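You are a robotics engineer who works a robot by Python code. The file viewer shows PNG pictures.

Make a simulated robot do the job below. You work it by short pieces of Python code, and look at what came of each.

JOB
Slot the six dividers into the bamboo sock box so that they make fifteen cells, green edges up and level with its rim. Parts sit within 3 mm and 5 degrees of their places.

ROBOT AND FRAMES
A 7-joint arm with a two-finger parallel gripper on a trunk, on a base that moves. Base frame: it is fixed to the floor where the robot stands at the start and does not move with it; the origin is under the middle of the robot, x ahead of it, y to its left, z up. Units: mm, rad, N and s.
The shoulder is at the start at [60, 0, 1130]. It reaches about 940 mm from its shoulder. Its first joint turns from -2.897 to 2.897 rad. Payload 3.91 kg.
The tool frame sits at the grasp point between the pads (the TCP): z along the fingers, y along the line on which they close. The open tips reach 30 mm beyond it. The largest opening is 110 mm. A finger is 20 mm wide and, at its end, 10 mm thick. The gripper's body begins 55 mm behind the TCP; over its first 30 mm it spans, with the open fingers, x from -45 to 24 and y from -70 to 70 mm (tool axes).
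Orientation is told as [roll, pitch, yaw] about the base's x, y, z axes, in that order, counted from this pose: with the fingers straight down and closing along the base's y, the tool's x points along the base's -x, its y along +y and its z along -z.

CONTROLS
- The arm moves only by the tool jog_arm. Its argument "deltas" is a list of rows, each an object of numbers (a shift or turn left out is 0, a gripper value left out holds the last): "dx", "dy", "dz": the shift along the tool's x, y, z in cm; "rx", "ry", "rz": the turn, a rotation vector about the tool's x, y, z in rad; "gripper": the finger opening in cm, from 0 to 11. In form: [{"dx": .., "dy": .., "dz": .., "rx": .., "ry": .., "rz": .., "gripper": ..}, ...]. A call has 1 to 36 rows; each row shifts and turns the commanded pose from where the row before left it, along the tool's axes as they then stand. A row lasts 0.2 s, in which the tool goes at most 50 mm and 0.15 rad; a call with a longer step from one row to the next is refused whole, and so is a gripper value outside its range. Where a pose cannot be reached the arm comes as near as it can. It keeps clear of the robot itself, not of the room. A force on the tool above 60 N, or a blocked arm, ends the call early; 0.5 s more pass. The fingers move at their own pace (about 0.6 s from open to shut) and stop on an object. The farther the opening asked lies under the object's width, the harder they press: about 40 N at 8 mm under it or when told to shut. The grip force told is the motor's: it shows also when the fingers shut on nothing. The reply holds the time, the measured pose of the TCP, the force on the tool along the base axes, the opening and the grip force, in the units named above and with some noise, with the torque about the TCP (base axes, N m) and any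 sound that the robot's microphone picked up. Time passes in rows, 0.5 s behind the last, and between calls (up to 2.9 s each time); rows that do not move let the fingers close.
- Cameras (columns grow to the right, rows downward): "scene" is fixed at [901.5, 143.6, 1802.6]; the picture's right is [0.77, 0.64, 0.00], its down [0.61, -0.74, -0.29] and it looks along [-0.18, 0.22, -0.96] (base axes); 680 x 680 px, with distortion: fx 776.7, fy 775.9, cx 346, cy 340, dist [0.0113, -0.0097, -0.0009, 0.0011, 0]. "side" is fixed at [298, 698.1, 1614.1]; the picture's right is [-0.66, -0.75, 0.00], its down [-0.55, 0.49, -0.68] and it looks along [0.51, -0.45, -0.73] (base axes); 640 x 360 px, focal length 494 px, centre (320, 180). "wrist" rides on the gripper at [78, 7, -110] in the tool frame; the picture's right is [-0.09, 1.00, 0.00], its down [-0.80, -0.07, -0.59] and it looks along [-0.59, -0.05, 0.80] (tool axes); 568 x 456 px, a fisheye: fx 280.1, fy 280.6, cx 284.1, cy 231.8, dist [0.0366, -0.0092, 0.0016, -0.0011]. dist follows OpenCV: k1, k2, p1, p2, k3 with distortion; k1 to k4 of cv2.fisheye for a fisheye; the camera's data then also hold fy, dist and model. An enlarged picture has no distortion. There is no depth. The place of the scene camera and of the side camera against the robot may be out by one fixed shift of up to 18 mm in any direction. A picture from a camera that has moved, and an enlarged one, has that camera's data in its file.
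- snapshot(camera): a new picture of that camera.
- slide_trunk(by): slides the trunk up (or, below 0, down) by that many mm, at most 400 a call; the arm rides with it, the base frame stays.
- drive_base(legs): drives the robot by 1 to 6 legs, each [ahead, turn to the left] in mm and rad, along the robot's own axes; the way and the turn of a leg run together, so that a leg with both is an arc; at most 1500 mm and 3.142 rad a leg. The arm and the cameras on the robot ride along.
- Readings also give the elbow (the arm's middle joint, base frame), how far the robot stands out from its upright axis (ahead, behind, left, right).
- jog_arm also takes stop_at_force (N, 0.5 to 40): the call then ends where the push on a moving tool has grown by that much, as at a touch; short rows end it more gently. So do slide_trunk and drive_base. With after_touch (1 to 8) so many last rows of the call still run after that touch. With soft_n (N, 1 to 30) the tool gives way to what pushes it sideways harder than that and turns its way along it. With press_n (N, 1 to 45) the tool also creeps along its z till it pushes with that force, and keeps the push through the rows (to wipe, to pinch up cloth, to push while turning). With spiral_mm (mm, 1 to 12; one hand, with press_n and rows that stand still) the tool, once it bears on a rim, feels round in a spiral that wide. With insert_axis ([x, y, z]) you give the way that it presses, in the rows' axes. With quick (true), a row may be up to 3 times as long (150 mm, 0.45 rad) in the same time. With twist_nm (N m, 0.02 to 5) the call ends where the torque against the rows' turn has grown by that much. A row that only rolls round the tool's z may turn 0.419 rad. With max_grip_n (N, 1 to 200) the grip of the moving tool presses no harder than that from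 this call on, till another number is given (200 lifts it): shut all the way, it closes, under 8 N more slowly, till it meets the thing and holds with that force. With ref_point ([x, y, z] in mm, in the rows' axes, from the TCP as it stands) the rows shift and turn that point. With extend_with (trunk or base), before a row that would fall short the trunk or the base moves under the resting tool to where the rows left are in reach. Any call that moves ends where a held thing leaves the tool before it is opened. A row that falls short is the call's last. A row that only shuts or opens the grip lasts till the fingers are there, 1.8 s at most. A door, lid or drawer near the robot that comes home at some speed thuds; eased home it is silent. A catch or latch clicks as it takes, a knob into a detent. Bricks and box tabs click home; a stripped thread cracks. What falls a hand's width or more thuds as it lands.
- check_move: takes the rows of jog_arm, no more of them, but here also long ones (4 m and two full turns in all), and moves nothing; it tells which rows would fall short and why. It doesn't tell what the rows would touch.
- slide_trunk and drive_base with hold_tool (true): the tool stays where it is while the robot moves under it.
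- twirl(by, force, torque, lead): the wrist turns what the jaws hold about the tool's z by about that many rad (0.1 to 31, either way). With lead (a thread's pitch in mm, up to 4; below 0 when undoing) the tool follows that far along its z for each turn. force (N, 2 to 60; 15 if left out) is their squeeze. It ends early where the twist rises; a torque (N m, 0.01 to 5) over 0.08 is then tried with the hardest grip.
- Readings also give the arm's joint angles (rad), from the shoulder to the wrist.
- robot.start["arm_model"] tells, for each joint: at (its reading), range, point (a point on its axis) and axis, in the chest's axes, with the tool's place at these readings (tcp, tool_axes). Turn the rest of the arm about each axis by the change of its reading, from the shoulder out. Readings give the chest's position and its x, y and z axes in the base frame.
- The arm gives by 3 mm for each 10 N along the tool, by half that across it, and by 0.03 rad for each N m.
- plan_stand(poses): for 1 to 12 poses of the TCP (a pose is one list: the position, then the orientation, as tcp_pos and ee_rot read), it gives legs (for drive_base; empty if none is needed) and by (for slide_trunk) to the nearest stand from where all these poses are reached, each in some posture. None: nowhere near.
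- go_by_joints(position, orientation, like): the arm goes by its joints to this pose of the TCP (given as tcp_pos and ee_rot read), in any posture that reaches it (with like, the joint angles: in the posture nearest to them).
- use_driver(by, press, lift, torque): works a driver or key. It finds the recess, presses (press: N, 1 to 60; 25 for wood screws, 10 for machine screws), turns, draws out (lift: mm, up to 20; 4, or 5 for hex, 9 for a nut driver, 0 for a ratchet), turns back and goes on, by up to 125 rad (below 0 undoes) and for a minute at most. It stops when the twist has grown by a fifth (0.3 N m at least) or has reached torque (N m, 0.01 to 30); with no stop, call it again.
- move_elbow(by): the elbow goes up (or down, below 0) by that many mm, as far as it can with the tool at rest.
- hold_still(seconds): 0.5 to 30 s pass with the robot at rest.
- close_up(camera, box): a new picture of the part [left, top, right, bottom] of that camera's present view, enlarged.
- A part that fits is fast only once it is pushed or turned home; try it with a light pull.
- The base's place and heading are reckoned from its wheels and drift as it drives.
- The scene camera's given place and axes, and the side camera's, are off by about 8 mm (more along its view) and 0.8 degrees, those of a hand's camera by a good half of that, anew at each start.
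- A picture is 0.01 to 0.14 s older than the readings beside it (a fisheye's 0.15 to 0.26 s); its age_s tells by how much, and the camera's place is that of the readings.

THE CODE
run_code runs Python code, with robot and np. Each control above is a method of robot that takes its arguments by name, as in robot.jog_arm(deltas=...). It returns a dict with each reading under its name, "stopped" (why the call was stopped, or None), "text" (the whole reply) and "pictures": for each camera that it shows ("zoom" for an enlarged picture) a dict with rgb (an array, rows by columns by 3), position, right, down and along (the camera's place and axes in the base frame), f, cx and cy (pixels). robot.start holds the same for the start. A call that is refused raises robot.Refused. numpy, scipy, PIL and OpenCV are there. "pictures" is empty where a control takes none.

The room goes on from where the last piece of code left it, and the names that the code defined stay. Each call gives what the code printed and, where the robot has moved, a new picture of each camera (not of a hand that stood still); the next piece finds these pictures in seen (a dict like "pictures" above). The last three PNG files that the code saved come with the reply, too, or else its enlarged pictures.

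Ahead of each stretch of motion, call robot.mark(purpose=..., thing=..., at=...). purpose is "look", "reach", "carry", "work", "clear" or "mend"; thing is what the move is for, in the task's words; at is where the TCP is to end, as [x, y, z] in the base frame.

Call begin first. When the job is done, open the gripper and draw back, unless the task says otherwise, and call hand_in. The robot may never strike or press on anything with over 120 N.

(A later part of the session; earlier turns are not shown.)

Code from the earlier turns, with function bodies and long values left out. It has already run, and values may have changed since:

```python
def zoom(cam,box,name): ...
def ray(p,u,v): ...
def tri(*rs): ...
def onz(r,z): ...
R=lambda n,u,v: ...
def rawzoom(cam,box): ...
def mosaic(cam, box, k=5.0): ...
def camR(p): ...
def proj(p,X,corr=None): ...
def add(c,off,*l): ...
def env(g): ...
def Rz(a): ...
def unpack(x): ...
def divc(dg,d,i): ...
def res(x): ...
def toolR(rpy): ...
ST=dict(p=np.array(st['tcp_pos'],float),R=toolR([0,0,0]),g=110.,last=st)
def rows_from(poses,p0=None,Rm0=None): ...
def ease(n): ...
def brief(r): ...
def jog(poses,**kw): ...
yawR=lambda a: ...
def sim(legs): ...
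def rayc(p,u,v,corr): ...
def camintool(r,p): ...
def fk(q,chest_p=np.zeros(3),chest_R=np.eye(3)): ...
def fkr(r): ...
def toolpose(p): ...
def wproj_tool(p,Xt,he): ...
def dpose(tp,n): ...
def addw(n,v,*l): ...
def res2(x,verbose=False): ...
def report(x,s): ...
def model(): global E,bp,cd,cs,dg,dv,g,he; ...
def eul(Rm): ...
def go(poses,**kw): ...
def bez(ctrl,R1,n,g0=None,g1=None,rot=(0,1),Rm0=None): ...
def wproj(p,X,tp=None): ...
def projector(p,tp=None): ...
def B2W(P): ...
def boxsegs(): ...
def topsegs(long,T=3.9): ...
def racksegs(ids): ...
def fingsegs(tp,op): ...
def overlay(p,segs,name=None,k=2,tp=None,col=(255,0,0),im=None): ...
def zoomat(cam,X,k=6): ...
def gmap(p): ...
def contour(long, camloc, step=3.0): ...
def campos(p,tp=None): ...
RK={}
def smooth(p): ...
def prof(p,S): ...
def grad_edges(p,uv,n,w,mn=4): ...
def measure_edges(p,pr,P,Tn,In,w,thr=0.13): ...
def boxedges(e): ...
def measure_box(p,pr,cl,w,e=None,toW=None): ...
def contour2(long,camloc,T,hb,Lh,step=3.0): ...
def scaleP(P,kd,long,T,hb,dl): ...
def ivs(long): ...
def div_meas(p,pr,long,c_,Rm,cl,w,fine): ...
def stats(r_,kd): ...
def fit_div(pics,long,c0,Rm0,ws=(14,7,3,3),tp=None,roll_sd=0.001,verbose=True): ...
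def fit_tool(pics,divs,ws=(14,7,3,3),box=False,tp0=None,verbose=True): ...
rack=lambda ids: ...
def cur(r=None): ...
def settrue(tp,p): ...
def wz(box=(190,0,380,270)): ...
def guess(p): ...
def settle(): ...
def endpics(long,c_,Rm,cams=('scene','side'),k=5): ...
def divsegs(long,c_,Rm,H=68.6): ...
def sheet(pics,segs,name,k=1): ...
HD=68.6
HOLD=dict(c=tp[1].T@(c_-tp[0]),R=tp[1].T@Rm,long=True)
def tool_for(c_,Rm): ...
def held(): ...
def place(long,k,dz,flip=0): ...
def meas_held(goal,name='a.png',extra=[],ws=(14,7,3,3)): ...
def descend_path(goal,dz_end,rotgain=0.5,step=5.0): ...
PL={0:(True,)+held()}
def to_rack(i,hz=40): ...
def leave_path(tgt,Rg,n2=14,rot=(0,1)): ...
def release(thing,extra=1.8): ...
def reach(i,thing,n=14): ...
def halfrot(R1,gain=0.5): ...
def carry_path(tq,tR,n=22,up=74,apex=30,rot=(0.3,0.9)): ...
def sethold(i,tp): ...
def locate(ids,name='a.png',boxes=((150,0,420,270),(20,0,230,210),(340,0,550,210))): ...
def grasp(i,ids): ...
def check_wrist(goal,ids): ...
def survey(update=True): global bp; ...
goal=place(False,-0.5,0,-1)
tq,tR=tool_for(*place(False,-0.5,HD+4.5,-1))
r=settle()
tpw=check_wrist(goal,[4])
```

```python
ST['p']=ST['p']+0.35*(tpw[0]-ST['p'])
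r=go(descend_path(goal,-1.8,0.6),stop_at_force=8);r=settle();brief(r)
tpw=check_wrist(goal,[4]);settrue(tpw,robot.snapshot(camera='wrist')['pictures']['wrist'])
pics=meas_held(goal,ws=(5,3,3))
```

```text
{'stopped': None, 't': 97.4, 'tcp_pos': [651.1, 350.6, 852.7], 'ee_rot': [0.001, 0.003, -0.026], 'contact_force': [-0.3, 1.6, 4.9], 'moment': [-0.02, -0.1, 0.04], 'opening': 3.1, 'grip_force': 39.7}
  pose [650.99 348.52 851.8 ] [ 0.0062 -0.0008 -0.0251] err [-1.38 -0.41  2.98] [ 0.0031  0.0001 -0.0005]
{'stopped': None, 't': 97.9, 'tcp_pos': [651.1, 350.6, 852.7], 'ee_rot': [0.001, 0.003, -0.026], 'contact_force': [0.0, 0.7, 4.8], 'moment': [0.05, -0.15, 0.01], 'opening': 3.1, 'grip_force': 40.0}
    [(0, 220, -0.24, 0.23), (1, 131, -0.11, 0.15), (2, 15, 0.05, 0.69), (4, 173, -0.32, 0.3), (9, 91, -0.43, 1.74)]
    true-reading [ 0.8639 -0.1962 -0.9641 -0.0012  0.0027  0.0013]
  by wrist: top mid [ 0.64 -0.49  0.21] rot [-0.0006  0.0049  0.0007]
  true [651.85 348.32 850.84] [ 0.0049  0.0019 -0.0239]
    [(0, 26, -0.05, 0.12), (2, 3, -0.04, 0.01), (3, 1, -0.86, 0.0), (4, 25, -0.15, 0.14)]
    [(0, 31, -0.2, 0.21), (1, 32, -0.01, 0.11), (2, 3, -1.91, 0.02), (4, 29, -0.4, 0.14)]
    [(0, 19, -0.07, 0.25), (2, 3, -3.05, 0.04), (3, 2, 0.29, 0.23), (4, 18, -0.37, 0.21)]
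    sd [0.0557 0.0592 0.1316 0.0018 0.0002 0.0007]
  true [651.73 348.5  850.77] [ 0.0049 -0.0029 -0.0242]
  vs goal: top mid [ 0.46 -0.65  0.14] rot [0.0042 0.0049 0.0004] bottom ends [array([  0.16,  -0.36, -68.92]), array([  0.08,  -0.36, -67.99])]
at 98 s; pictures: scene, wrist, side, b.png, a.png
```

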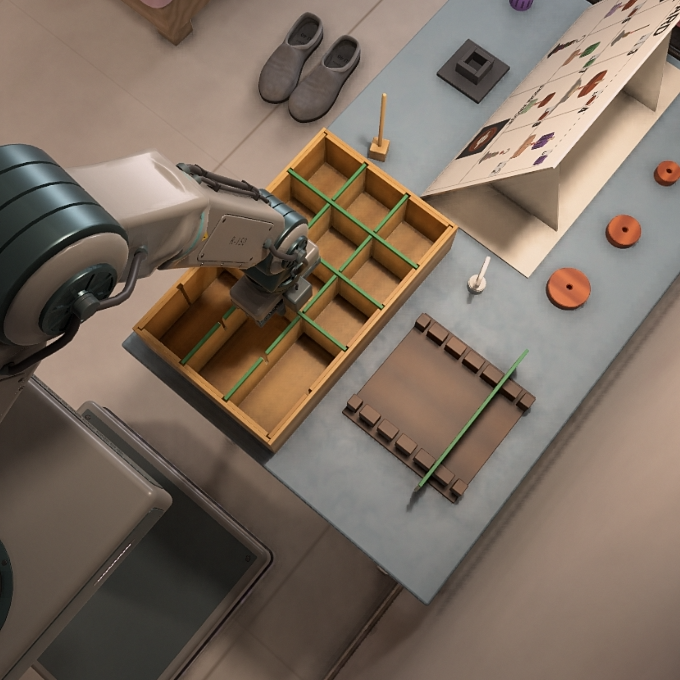

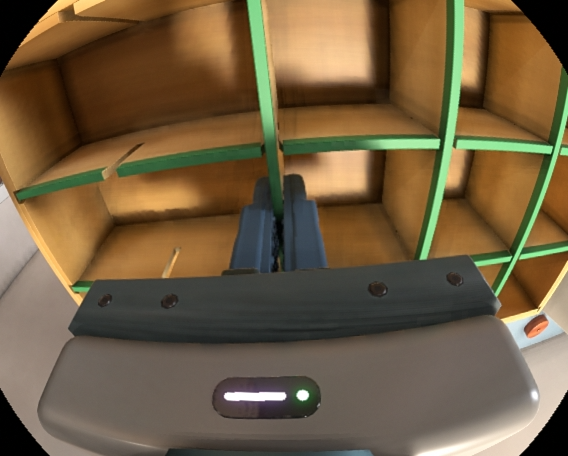

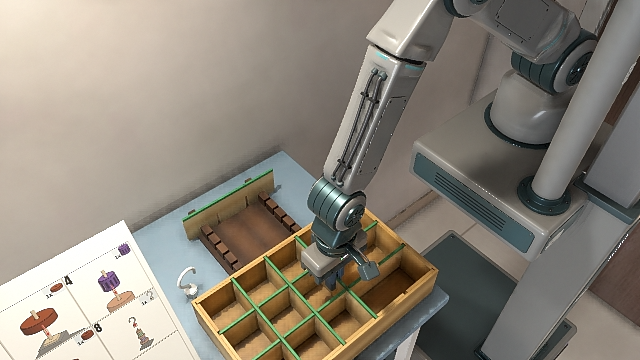

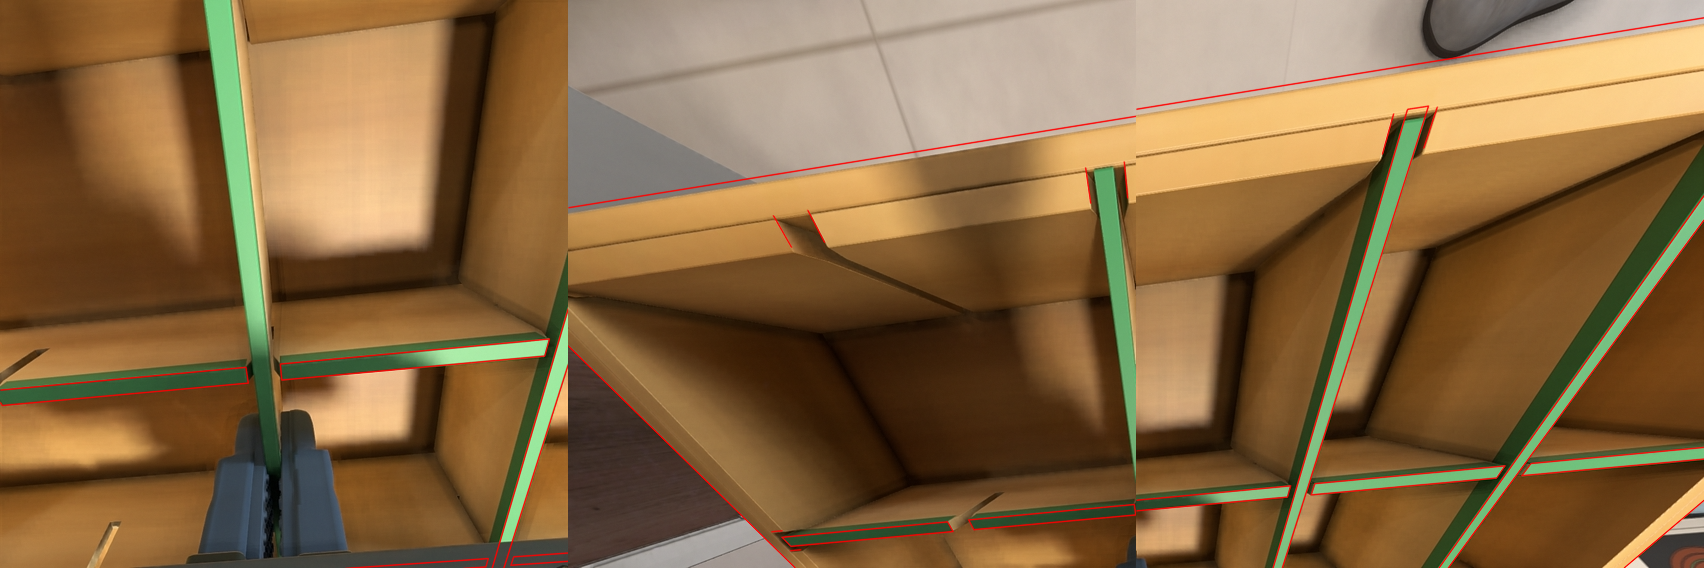

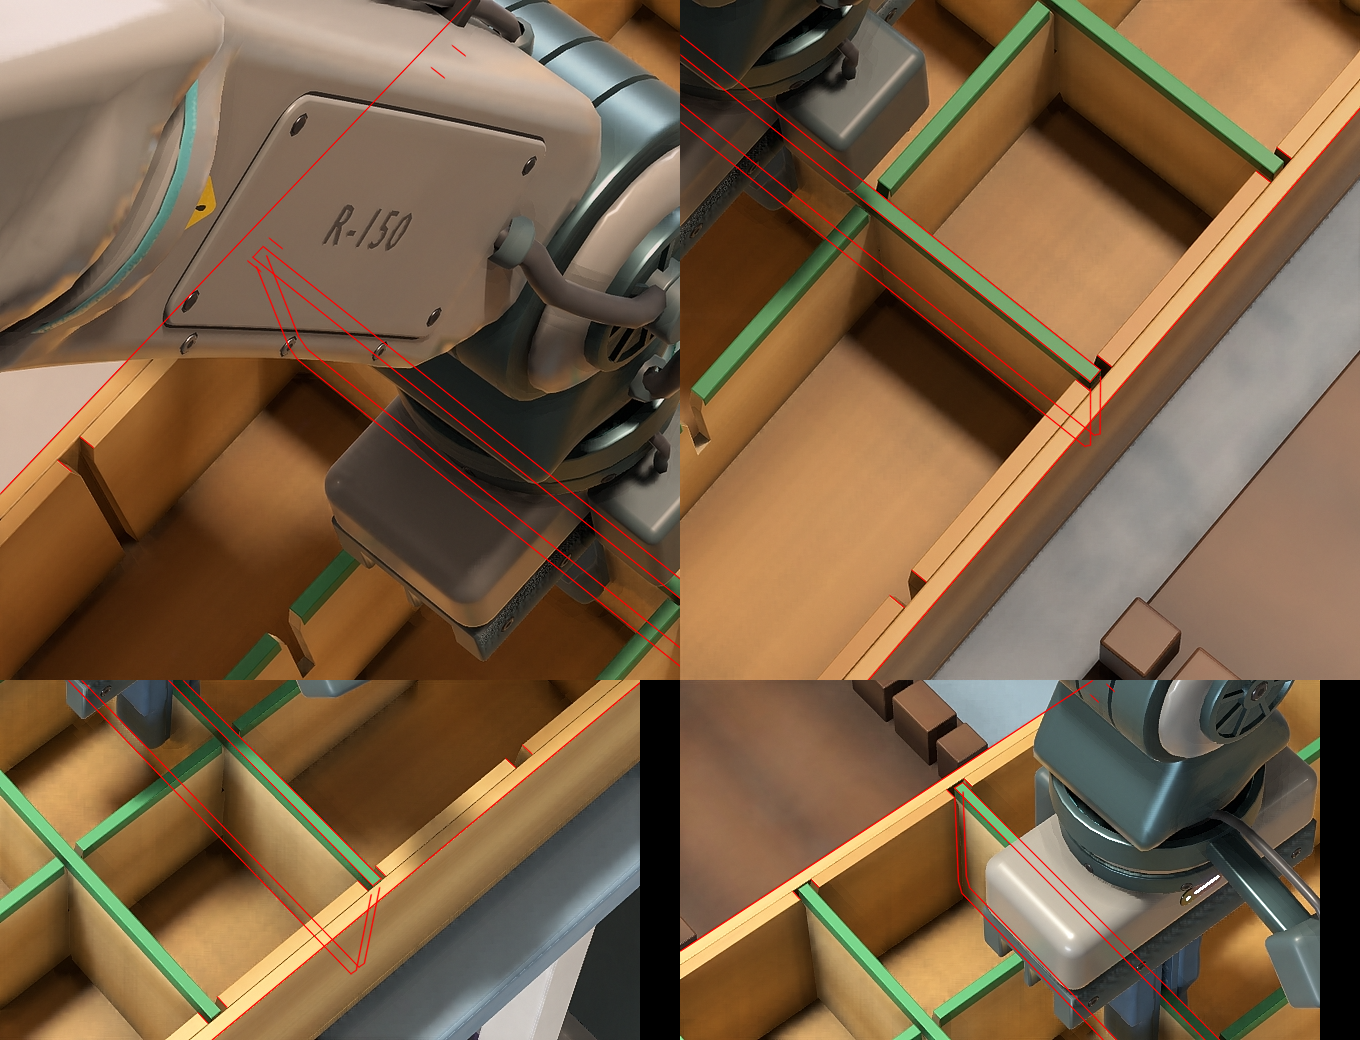

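```python
PL[4]=(False,)+place(False,-0.5,0.3,-1)
release('third short divider',extra=1.5)
r=reach(4,'last short divider',n=18)
tp=locate([4]);print(RK[4][0])
pics=survey()
```

```text
{'stopped': None, 't': 100.0, 'tcp_pos': [651.0, 349.5, 896.5], 'ee_rot': [0.001, 0.003, -0.026], 'contact_force': [-0.5, 0.2, 0.4], 'moment': [0.02, 0.02, -0.02], 'opening': 12.3, 'grip_force': 0.0}
{'stopped': None, 't': 103.9, 'tcp_pos': [940.3, 377.5, 892.6], 'ee_rot': [0.007, 0.009, 1.544], 'contact_force': [0.6, -0.1, 0.4], 'moment': [0.01, 0.01, 0.0], 'opening': 12.3, 'grip_force': 0.0}
  pose [941.43 376.6  891.59] [0.0004 0.0049 1.5413] err [ 3.94 -0.3  -3.44] [-0.0049  0.0005 -0.0023]
    [(0, 124, -0.19, 0.24), (1, 35, -0.11, 0.16), (2, 12, -0.25, 0.87), (4, 96, -0.42, 0.37), (9, 36, -0.11, 1.1)]
    true-reading [-1.322  -0.9003 -0.1474 -0.0017  0.0071  0.0018]
  true [939.85 375.56 891.8 ] [0.0069 0.0062 1.542 ]
[937.4808 376.9054 855.0376]
box moved by [-0.0029 -0.0043  0.0063  0.    ] fit 0.16 1057
0 top ends in box frame [array([ -36.51, -179.98,    0.42]), array([-36.52, 180.02,   0.16])]
1 top ends in box frame [array([  35.53, -180.02,    0.56]), array([ 35.56, 179.98,   0.28])]
2 top ends in box frame [array([-108.99,  108.22,    0.17]), array([111.01, 108.07,   0.52])]
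3 top ends in box frame [array([-111.13,   36.33,    0.04]), array([108.87,  36.21,   0.58])]
4 top ends in box frame [array([-110.79,  -36.18,    0.07]), array([109.21, -36.28,   0.47])]
at 104 s; pictures: scene, wrist, side, a.png
```

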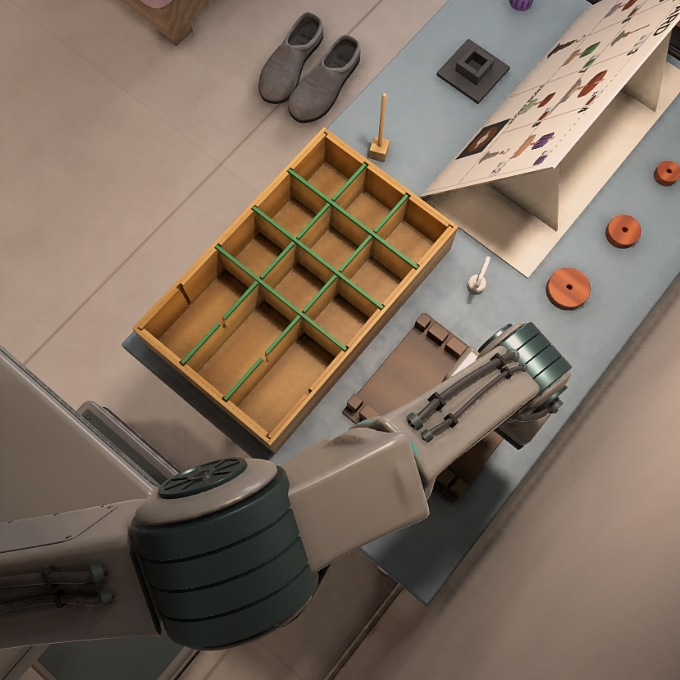

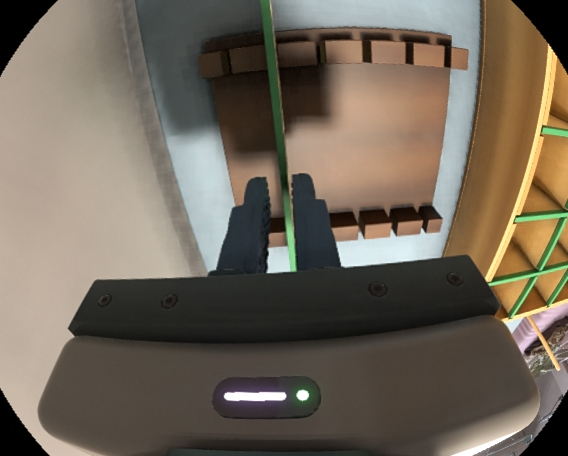

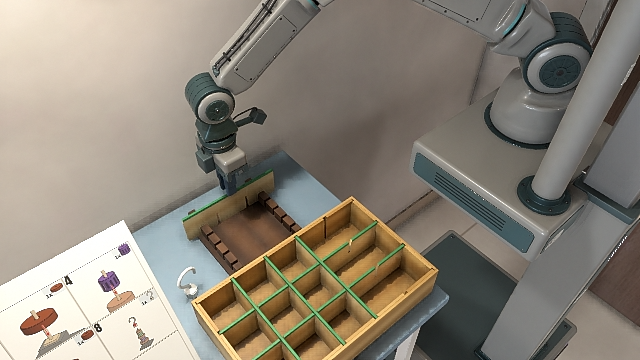

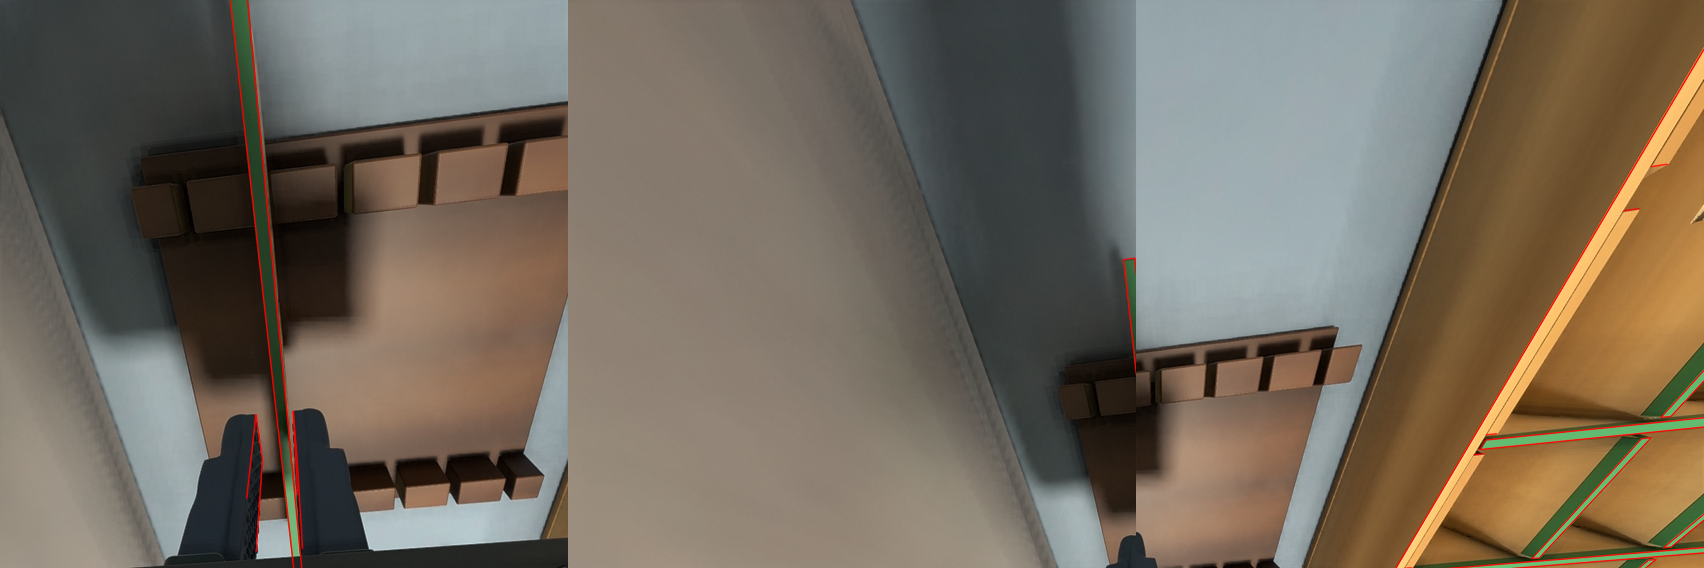

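```python
r=grasp(4,[4])
goal=place(False,-1.5,0,-1);goal=(goal[0]+[-0.3,0,0],goal[1])
tq,tR=tool_for(*place(False,-1.5,HD+5,-1))
assert np.abs(HOLD['c']-[0,0,-5]).max()<2.5
path=carry_path(tq,tR,26,up=78,rot=(0.26,0.97));print(robot.check_move(deltas=rows_from(path))['text'])
robot.mark(purpose='carry',thing='last short divider',at=[float(v) for v in tool_for(*goal)[0]])
r=go(path);r=settle();brief(r)
tpw=check_wrist(goal,[]);settrue(tpw,robot.snapshot(camera='wrist')['pictures']['wrist'])
pics=meas_held(goal,ws=(8,5,3,3))
```

```text
{'stopped': None, 't': 106.1, 'tcp_pos': [937.1, 379.8, 851.9], 'ee_rot': [0.0, 0.006, 1.542], 'contact_force': [1.5, 0.4, -0.5], 'moment': [-0.01, -0.01, 0.06], 'opening': 3.2, 'grip_force': 39.7}
    [(0, 58, -0.24, 0.47), (1, 5, -0.24, 0.06), (2, 3, 0.05, 0.09), (4, 44, -1.29, 0.57), (9, 15, 0.6, 0.87)]
    true-reading [ 0.521  -0.3725  1.1429  0.001   0.0033 -0.0023]
  true [937.6 376.9 851.5] [0.003  0.0026 1.5434]
  divider in tool [ 0.    0.13 -3.54]
every row is in reach
{'stopped': None, 't': 111.7, 'tcp_pos': [649.4, 279.6, 925.2], 'ee_rot': [-0.001, -0.001, -0.027], 'contact_force': [-0.4, -0.4, -0.8], 'moment': [-0.02, 0.03, -0.02], 'opening': 3.2, 'grip_force': 39.6}
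  pose [649.25 278.43 926.12] [ 0.0029  0.0017 -0.0257] err [-0.06  1.5  -0.12] [ 0.0029 -0.0003 -0.0011]
{'stopped': None, 't': 112.2, 'tcp_pos': [649.4, 279.7, 925.5], 'ee_rot': [0.001, -0.001, -0.027], 'contact_force': [-0.2, -1.0, 0.0], 'moment': [0.01, -0.02, 0.02], 'opening': 3.2, 'grip_force': 39.9}
    [(0, 471, -0.14, 0.23), (1, 108, -0.09, 0.08), (2, 22, -0.31, 1.26), (3, 1, 4.24, 0.0), (4, 432, -0.29, 0.29), (9, 308, -0.0, 1.11)]
    true-reading [-1.6798 -0.2152 -1.438   0.0023 -0.0039 -0.0015]
  by wrist: top mid [-1.23 -1.48 72.34] rot [ 0.0041  0.0062 -0.0022]
  true [647.59 278.23 924.98] [ 0.0062 -0.0022 -0.0269]
    [(1, 1, 3.83, 0.0)]
    [(0, 25, 0.01, 0.12), (2, 3, -0.13, 0.01), (4, 25, -0.01, 0.07)]
    [(0, 31, -0.23, 0.32), (1, 34, -0.05, 0.69), (2, 3, -0.17, 1.5), (3, 2, -3.09, 1.46), (4, 30, -0.59, 0.31)]
    [(0, 21, -0.4, 0.27), (1, 19, -0.17, 0.97), (2, 3, -0.09, 0.04), (3, 3, 0.08, 0.05), (4, 19, -0.66, 0.35)]
    sd [0.0448 0.043  0.0835 0.001  0.0002 0.0006]
  true [647.95 278.52 925.48] [ 0.0061 -0.0069 -0.0269]
  vs goal: top mid [-1.54 -1.14 72.84] rot [ 0.0088  0.0062 -0.0022] bottom ends [array([-2.21, -0.53,  3.28]), array([-1.71, -0.54,  5.21])]
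at 112 s; pictures: scene, wrist, side, b.png, a.png
```

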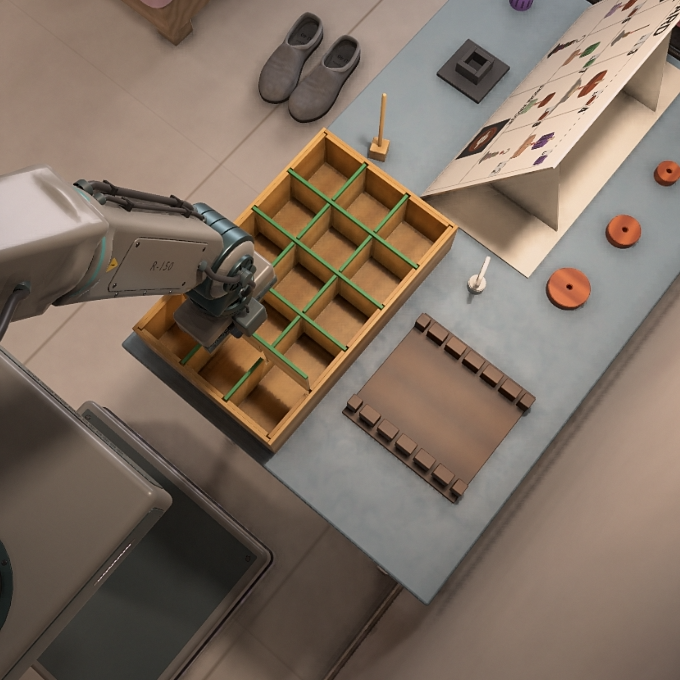

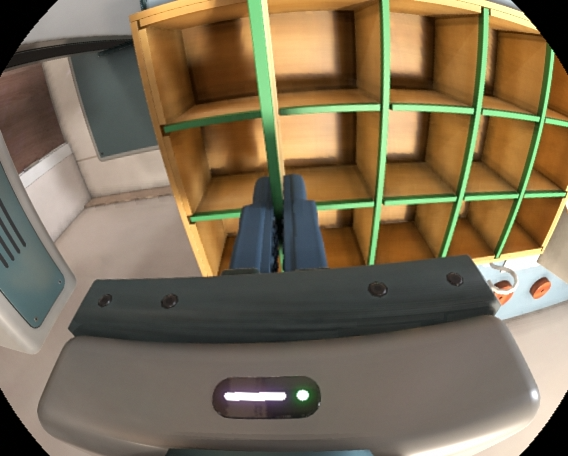

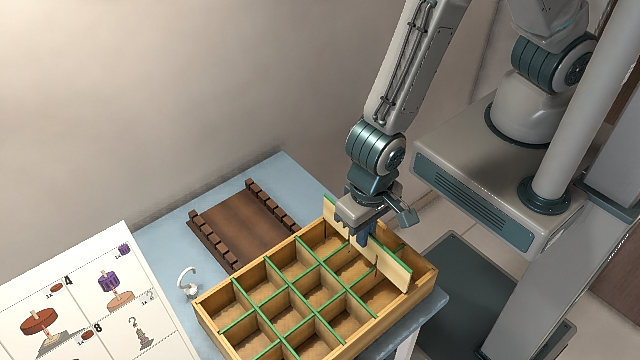

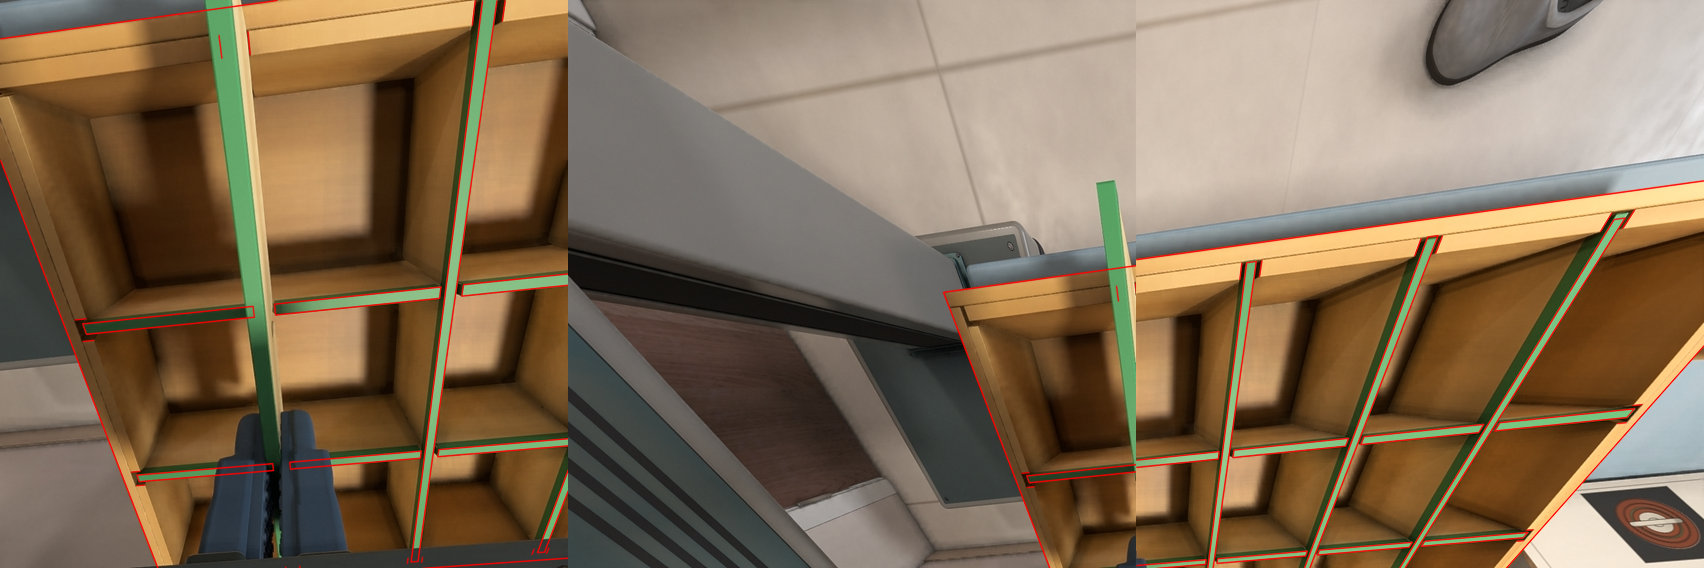

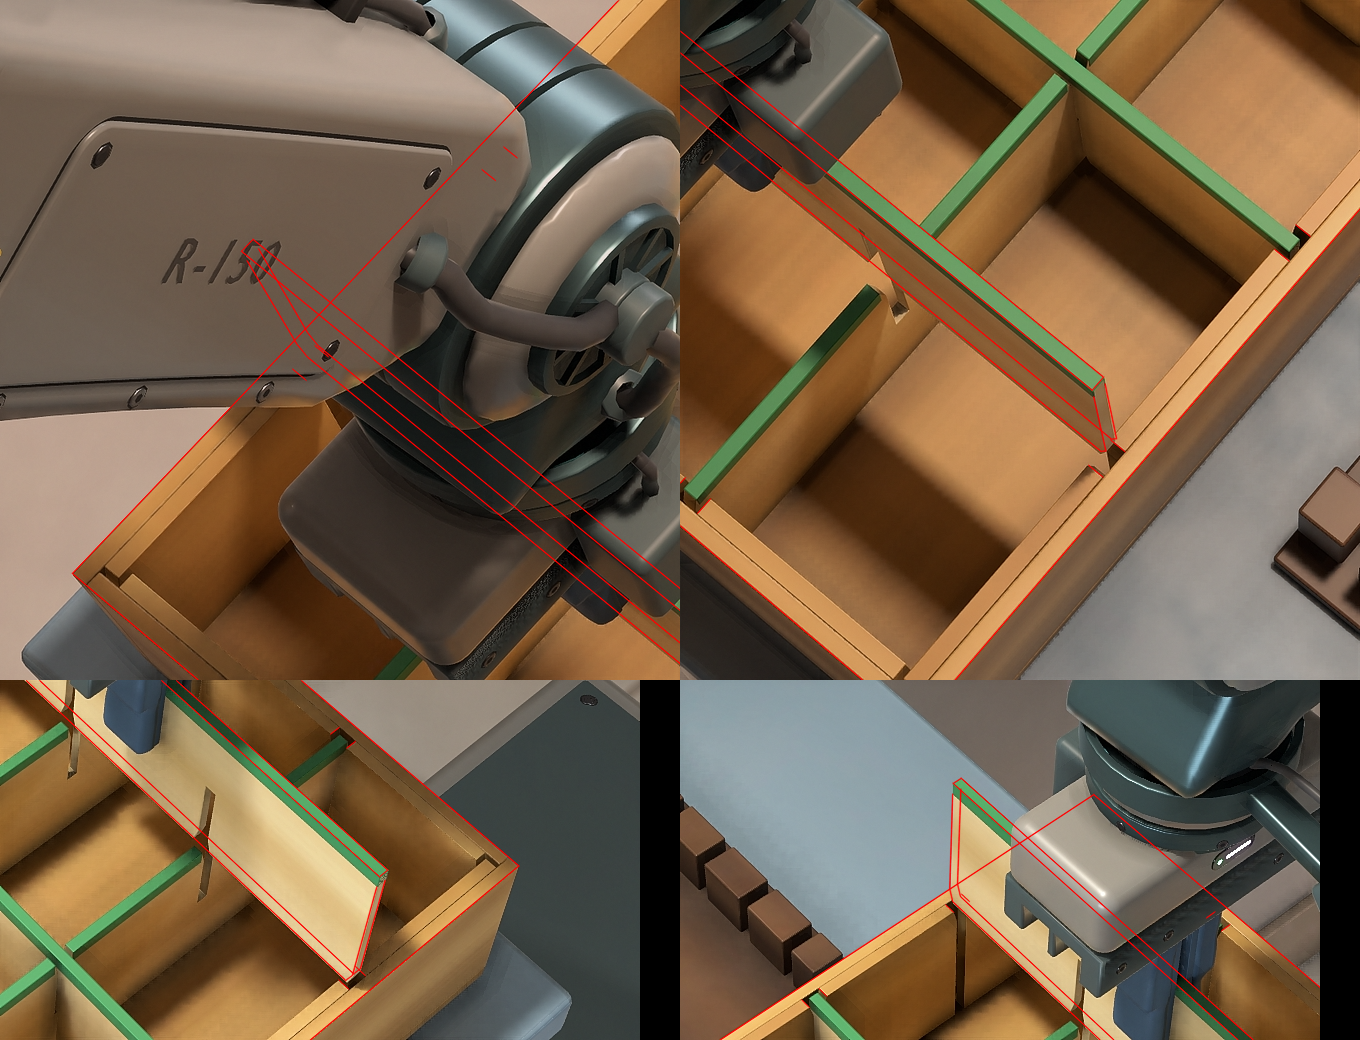

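```python
ST['p']=ST['p']+0.35*(tpw[0]-ST['p'])
r=go(descend_path(goal,-1.8,0.55),stop_at_force=8);r=settle();brief(r)
tpw=check_wrist(goal,[]);settrue(tpw,robot.snapshot(camera='wrist')['pictures']['wrist'])
pics=meas_held(goal,ws=(5,3,3))
```

```text
{'stopped': None, 't': 115.7, 'tcp_pos': [650.2, 278.1, 854.5], 'ee_rot': [-0.006, 0.006, -0.028], 'contact_force': [2.1, -0.3, 1.1], 'moment': [0.02, 0.09, 0.04], 'opening': 3.2, 'grip_force': 39.9}
  pose [647.39 275.44 853.16] [-0.0003 -0.0021 -0.0292] err [-1.64 -1.5   2.32] [-0.0031  0.     -0.0036]
{'stopped': None, 't': 116.2, 'tcp_pos': [650.1, 278.1, 854.5], 'ee_rot': [-0.006, 0.005, -0.026], 'contact_force': [3.6, -1.1, 3.9], 'moment': [-0.02, -0.09, 0.04], 'opening': 3.2, 'grip_force': 39.8}
    [(0, 210, -0.21, 0.24), (1, 147, -0.16, 0.13), (2, 12, -0.26, 1.35), (4, 174, -0.27, 0.24), (9, 127, -0.09, 1.12)]
    true-reading [ 0.7343  1.4578 -0.8029  0.0007  0.0047  0.0025]
  by wrist: top mid [ 0.09 -0.89 -0.28] rot [-0.0007 -0.0002 -0.0019]
  true [648.12 276.86 852.36] [-0.0002  0.0026 -0.0266]
    [(1, 2, 3.47, 0.03)]
    [(0, 25, -0.02, 0.14), (2, 3, -0.05, 0.01), (4, 25, -0.03, 0.1)]
    [(0, 34, -0.19, 0.23), (1, 30, 0.01, 0.62), (2, 3, -1.63, 0.02), (4, 30, -0.49, 0.52)]
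    [(0, 22, -0.08, 0.22), (1, 18, -0.02, 0.59), (2, 2, -3.08, 0.0), (3, 1, -0.81, 0.0), (4, 18, -0.49, 0.26)]
    sd [0.0663 0.0608 0.131  0.0018 0.0002 0.0009]
  true [648.6  277.1  852.77] [-0.0002 -0.0024 -0.0257]
  vs goal: top mid [-0.16 -0.43  0.13] rot [ 0.0043 -0.0002 -0.001 ] bottom ends [array([ -0.25,  -0.13, -68.94]), array([ -0.03,  -0.14, -68.  ])]
at 116 s; pictures: scene, wrist, side, b.png, a.png
```

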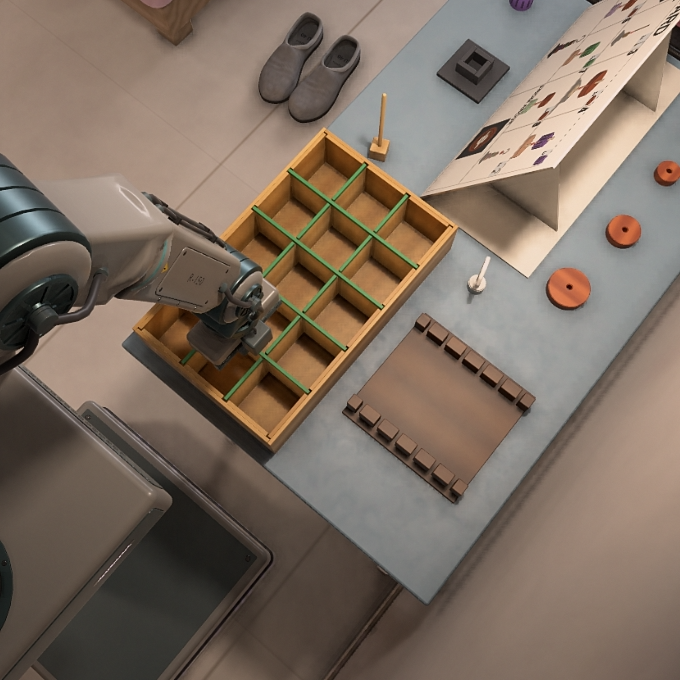

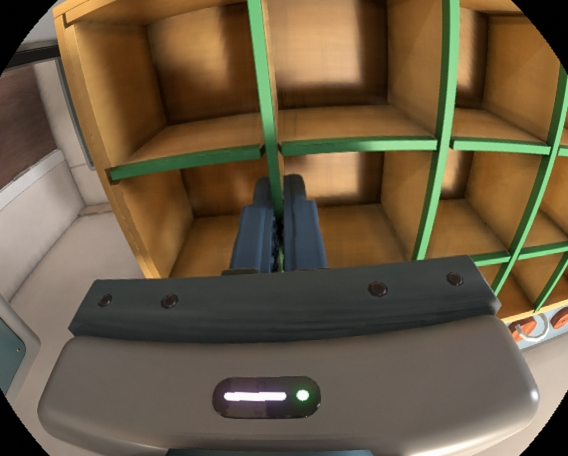

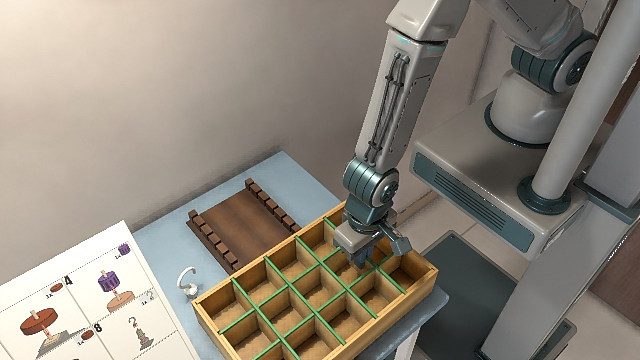

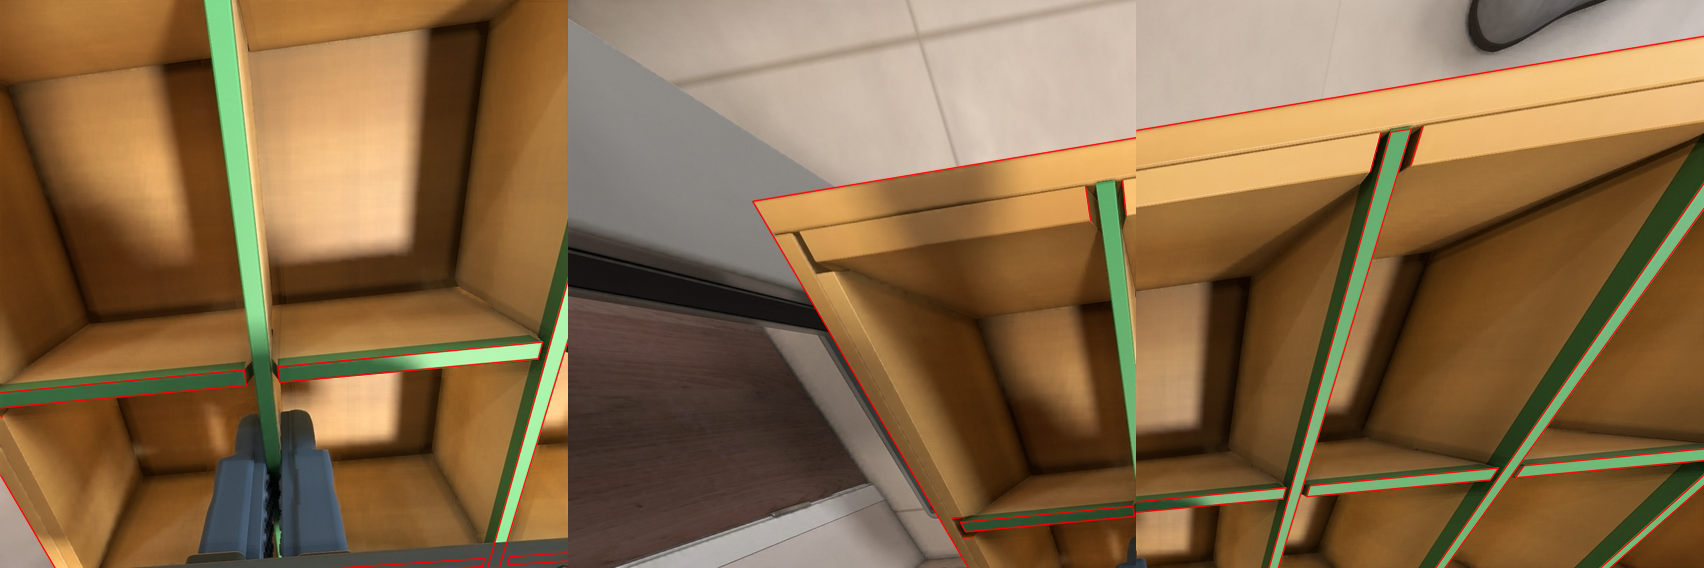

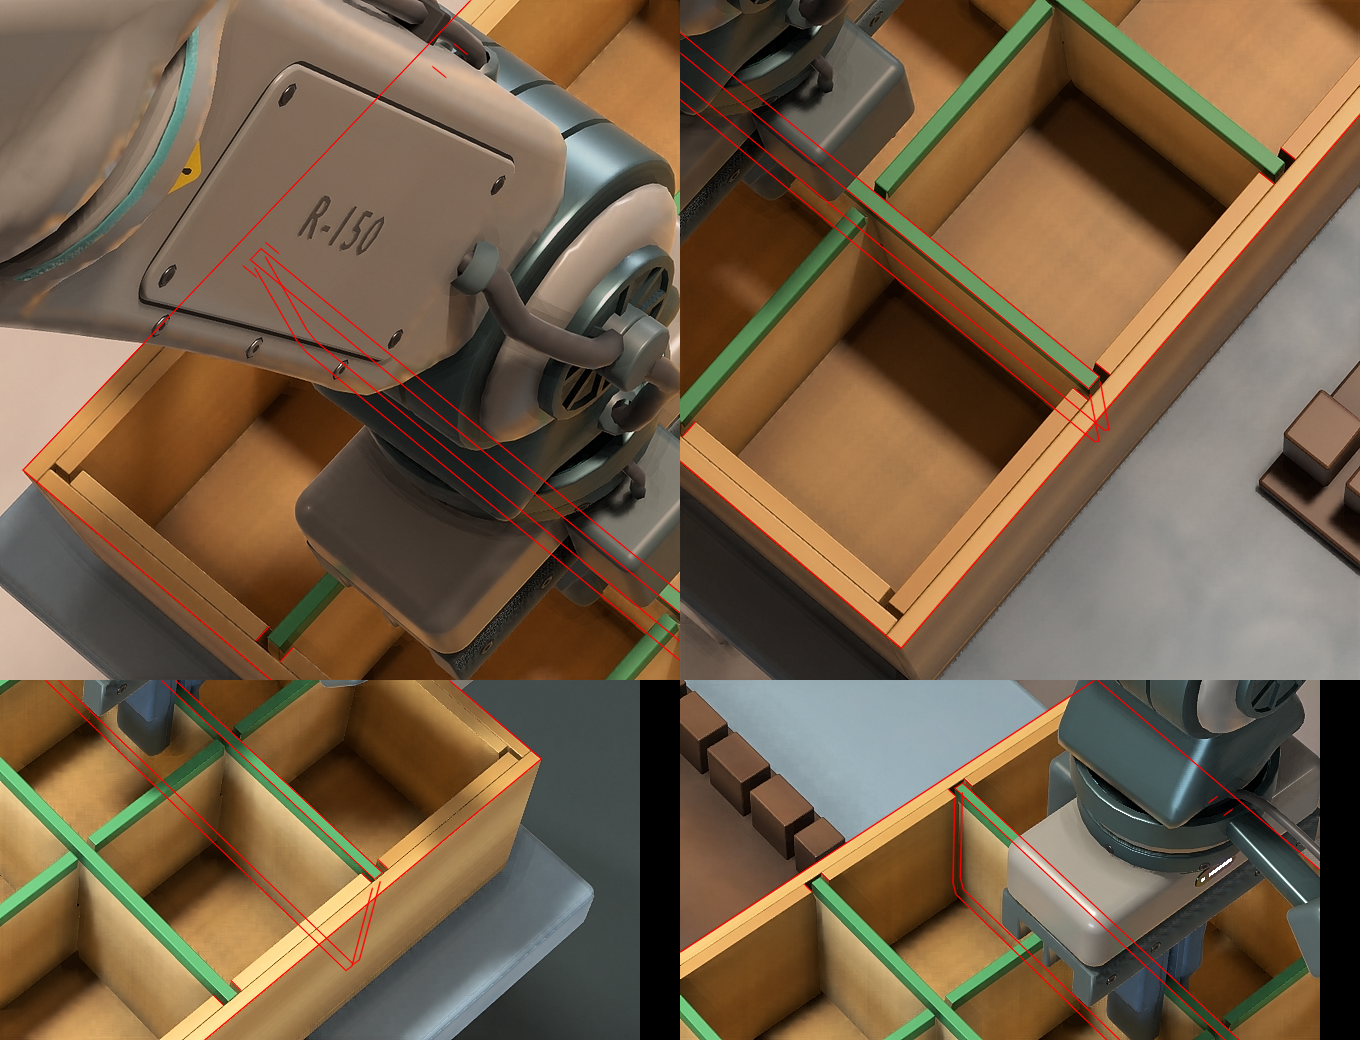

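```python
PL[5]=(False,)+place(False,-1.5,0.3,-1)
p0=ST['p'].copy();Rm0=ST['R'];end=np.array([545,262,1010.])
path=carry_path(end,Rm0,14,up=46,apex=-12)
path=bez([p0,p0+[0,0,130],p0+[0,0,150],end],Rm0,13)
path=[(q,Q,12 if q[2]<p0[2]+55 else min(80,12+(q[2]-p0[2]-55)*0.8)) for q,Q,_ in path]
print([(q.round(0).tolist(),round(g_)) for q,Q,g_ in path if q[2]<915]);print(robot.check_move(deltas=rows_from(path))['text'])
assert all(np.hypot(*(q-p0)[:2])<2.5 for q,Q,_ in path if q[2]<p0[2]+40)
robot.mark(purpose='clear',thing='last short divider',at=[float(v) for v in end])
r=robot.jog_arm(deltas=[dict(gripper=1.2)]+rows_from(path));brief(r);r=settle()
pics=survey()
zoom('scene',[120,115,470,465],'final_scene');zoom('side',[170,190,472,360],'final_side');
```

```text
[([649.0, 277.0, 856.0], 12), ([649.0, 277.0, 866.0], 12), ([649.0, 277.0, 881.0], 12), ([648.0, 277.0, 902.0], 12)]
every row is in reach
{'stopped': None, 't': 120.0, 'tcp_pos': [545.9, 263.9, 1010.5], 'ee_rot': [0.0, 0.003, -0.025], 'contact_force': [-0.4, -0.3, 0.0], 'moment': [0.01, -0.01, 0.01], 'opening': 80.4, 'grip_force': 0.1}
box moved by [-0.0145 -0.0123  0.0275  0.    ] fit 0.19 1000
0 top ends in box frame [array([ -36.51, -179.94,    0.32]), array([-36.51, 180.06,   0.15])]
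1 top ends in box frame [array([  35.53, -179.98,    0.45]), array([ 35.57, 180.02,   0.28])]
2 top ends in box frame [array([-109.1 ,  108.25,    0.1 ]), array([110.89, 108.07,   0.56])]
3 top ends in box frame [array([-111.12,   36.35,    0.  ]), array([108.88,  36.21,   0.56])]
4 top ends in box frame [array([-110.76,  -36.15,    0.02]), array([109.24, -36.27,   0.45])]
5 top ends in box frame [array([-111.23, -107.49,   -0.1 ]), array([ 108.77, -107.93,    0.42])]
final_scene {'position': array([ 901.5,  143.7, 1802.6]), 'right': array([0.772 , 0.6356, 0.    ]), 'down': array([ 0.6088, -0.7394, -0.2874]), 'along': array([-0.1827,  0.2219, -0.9578]), 'f': 1508.7, 'cx': 439.1, 'cy': 436.8, 'age_s': 0.112, 'rgb': (680, 680, 3)}
final_side {'position': array([ 298. ,  698.2, 1614.1]), 'right': array([-0.6611, -0.7503,  0.    ]), 'down': array([-0.551 ,  0.4855, -0.6787]), 'along': array([ 0.5093, -0.4487, -0.7344]), 'f': 1047.3, 'cx': 317.9, 'cy': -21.2, 'age_s': 0.121, 'rgb': (360, 640, 3)}
at 120 s; pictures: scene, wrist, side, final_scene.png, final_side.png
```

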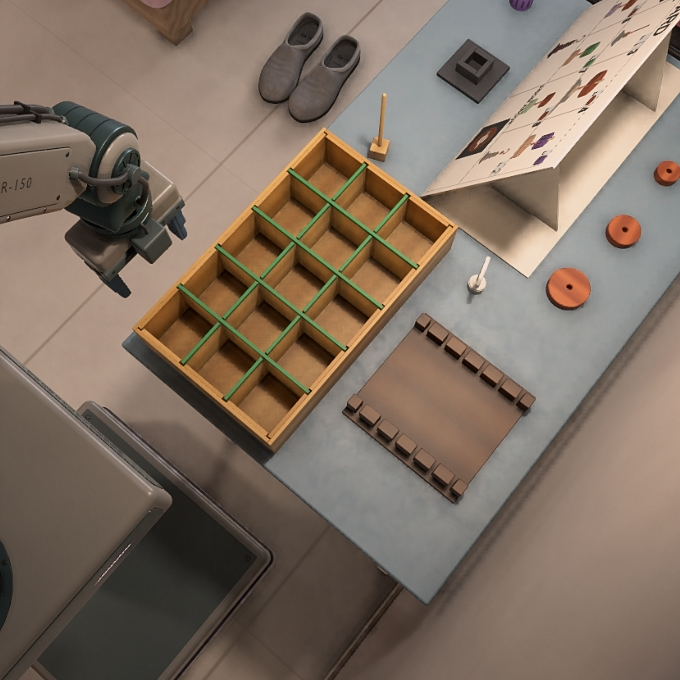

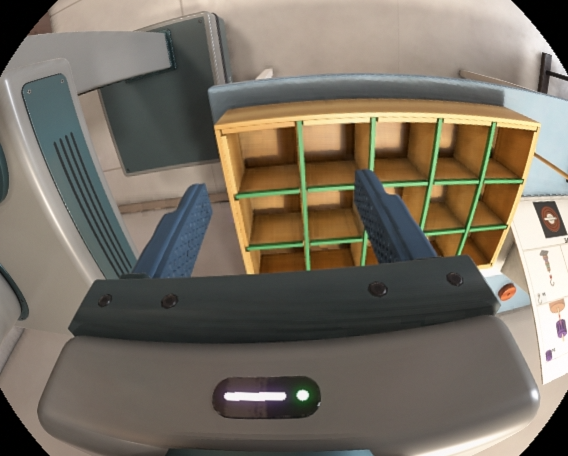

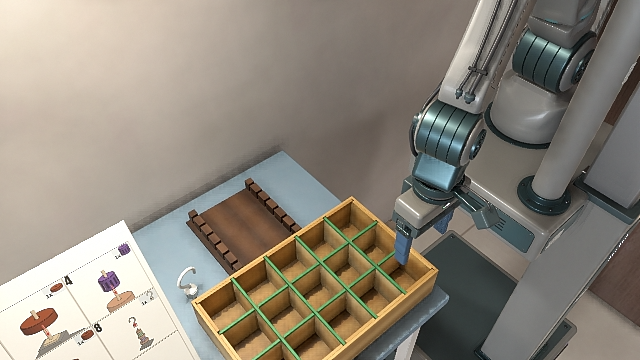

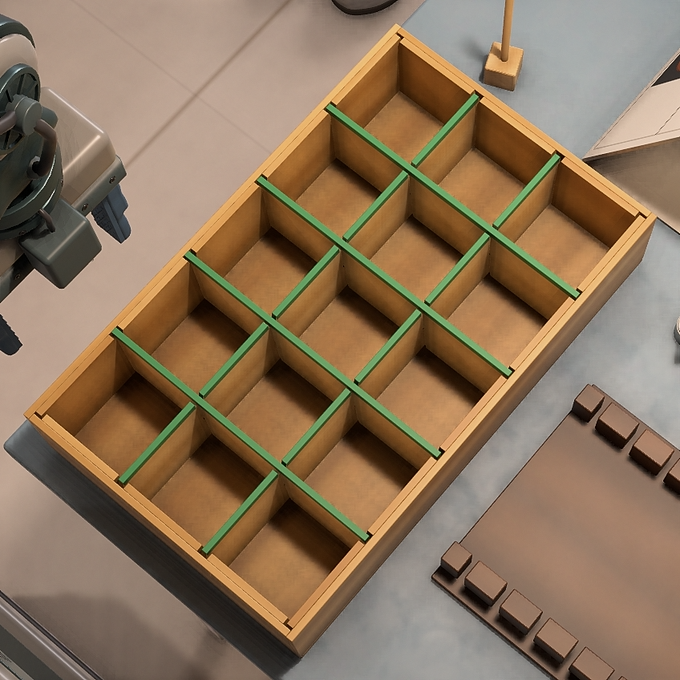

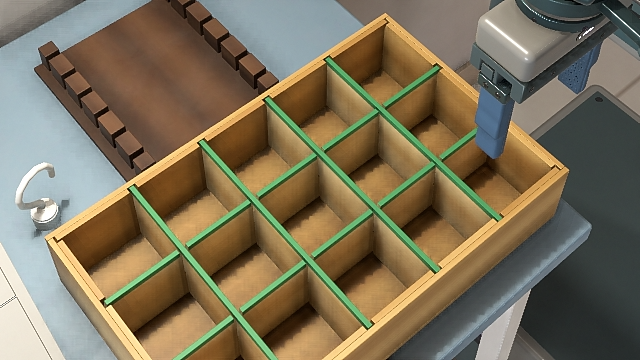

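Request:
hand_in()

```text
Handed in.
```

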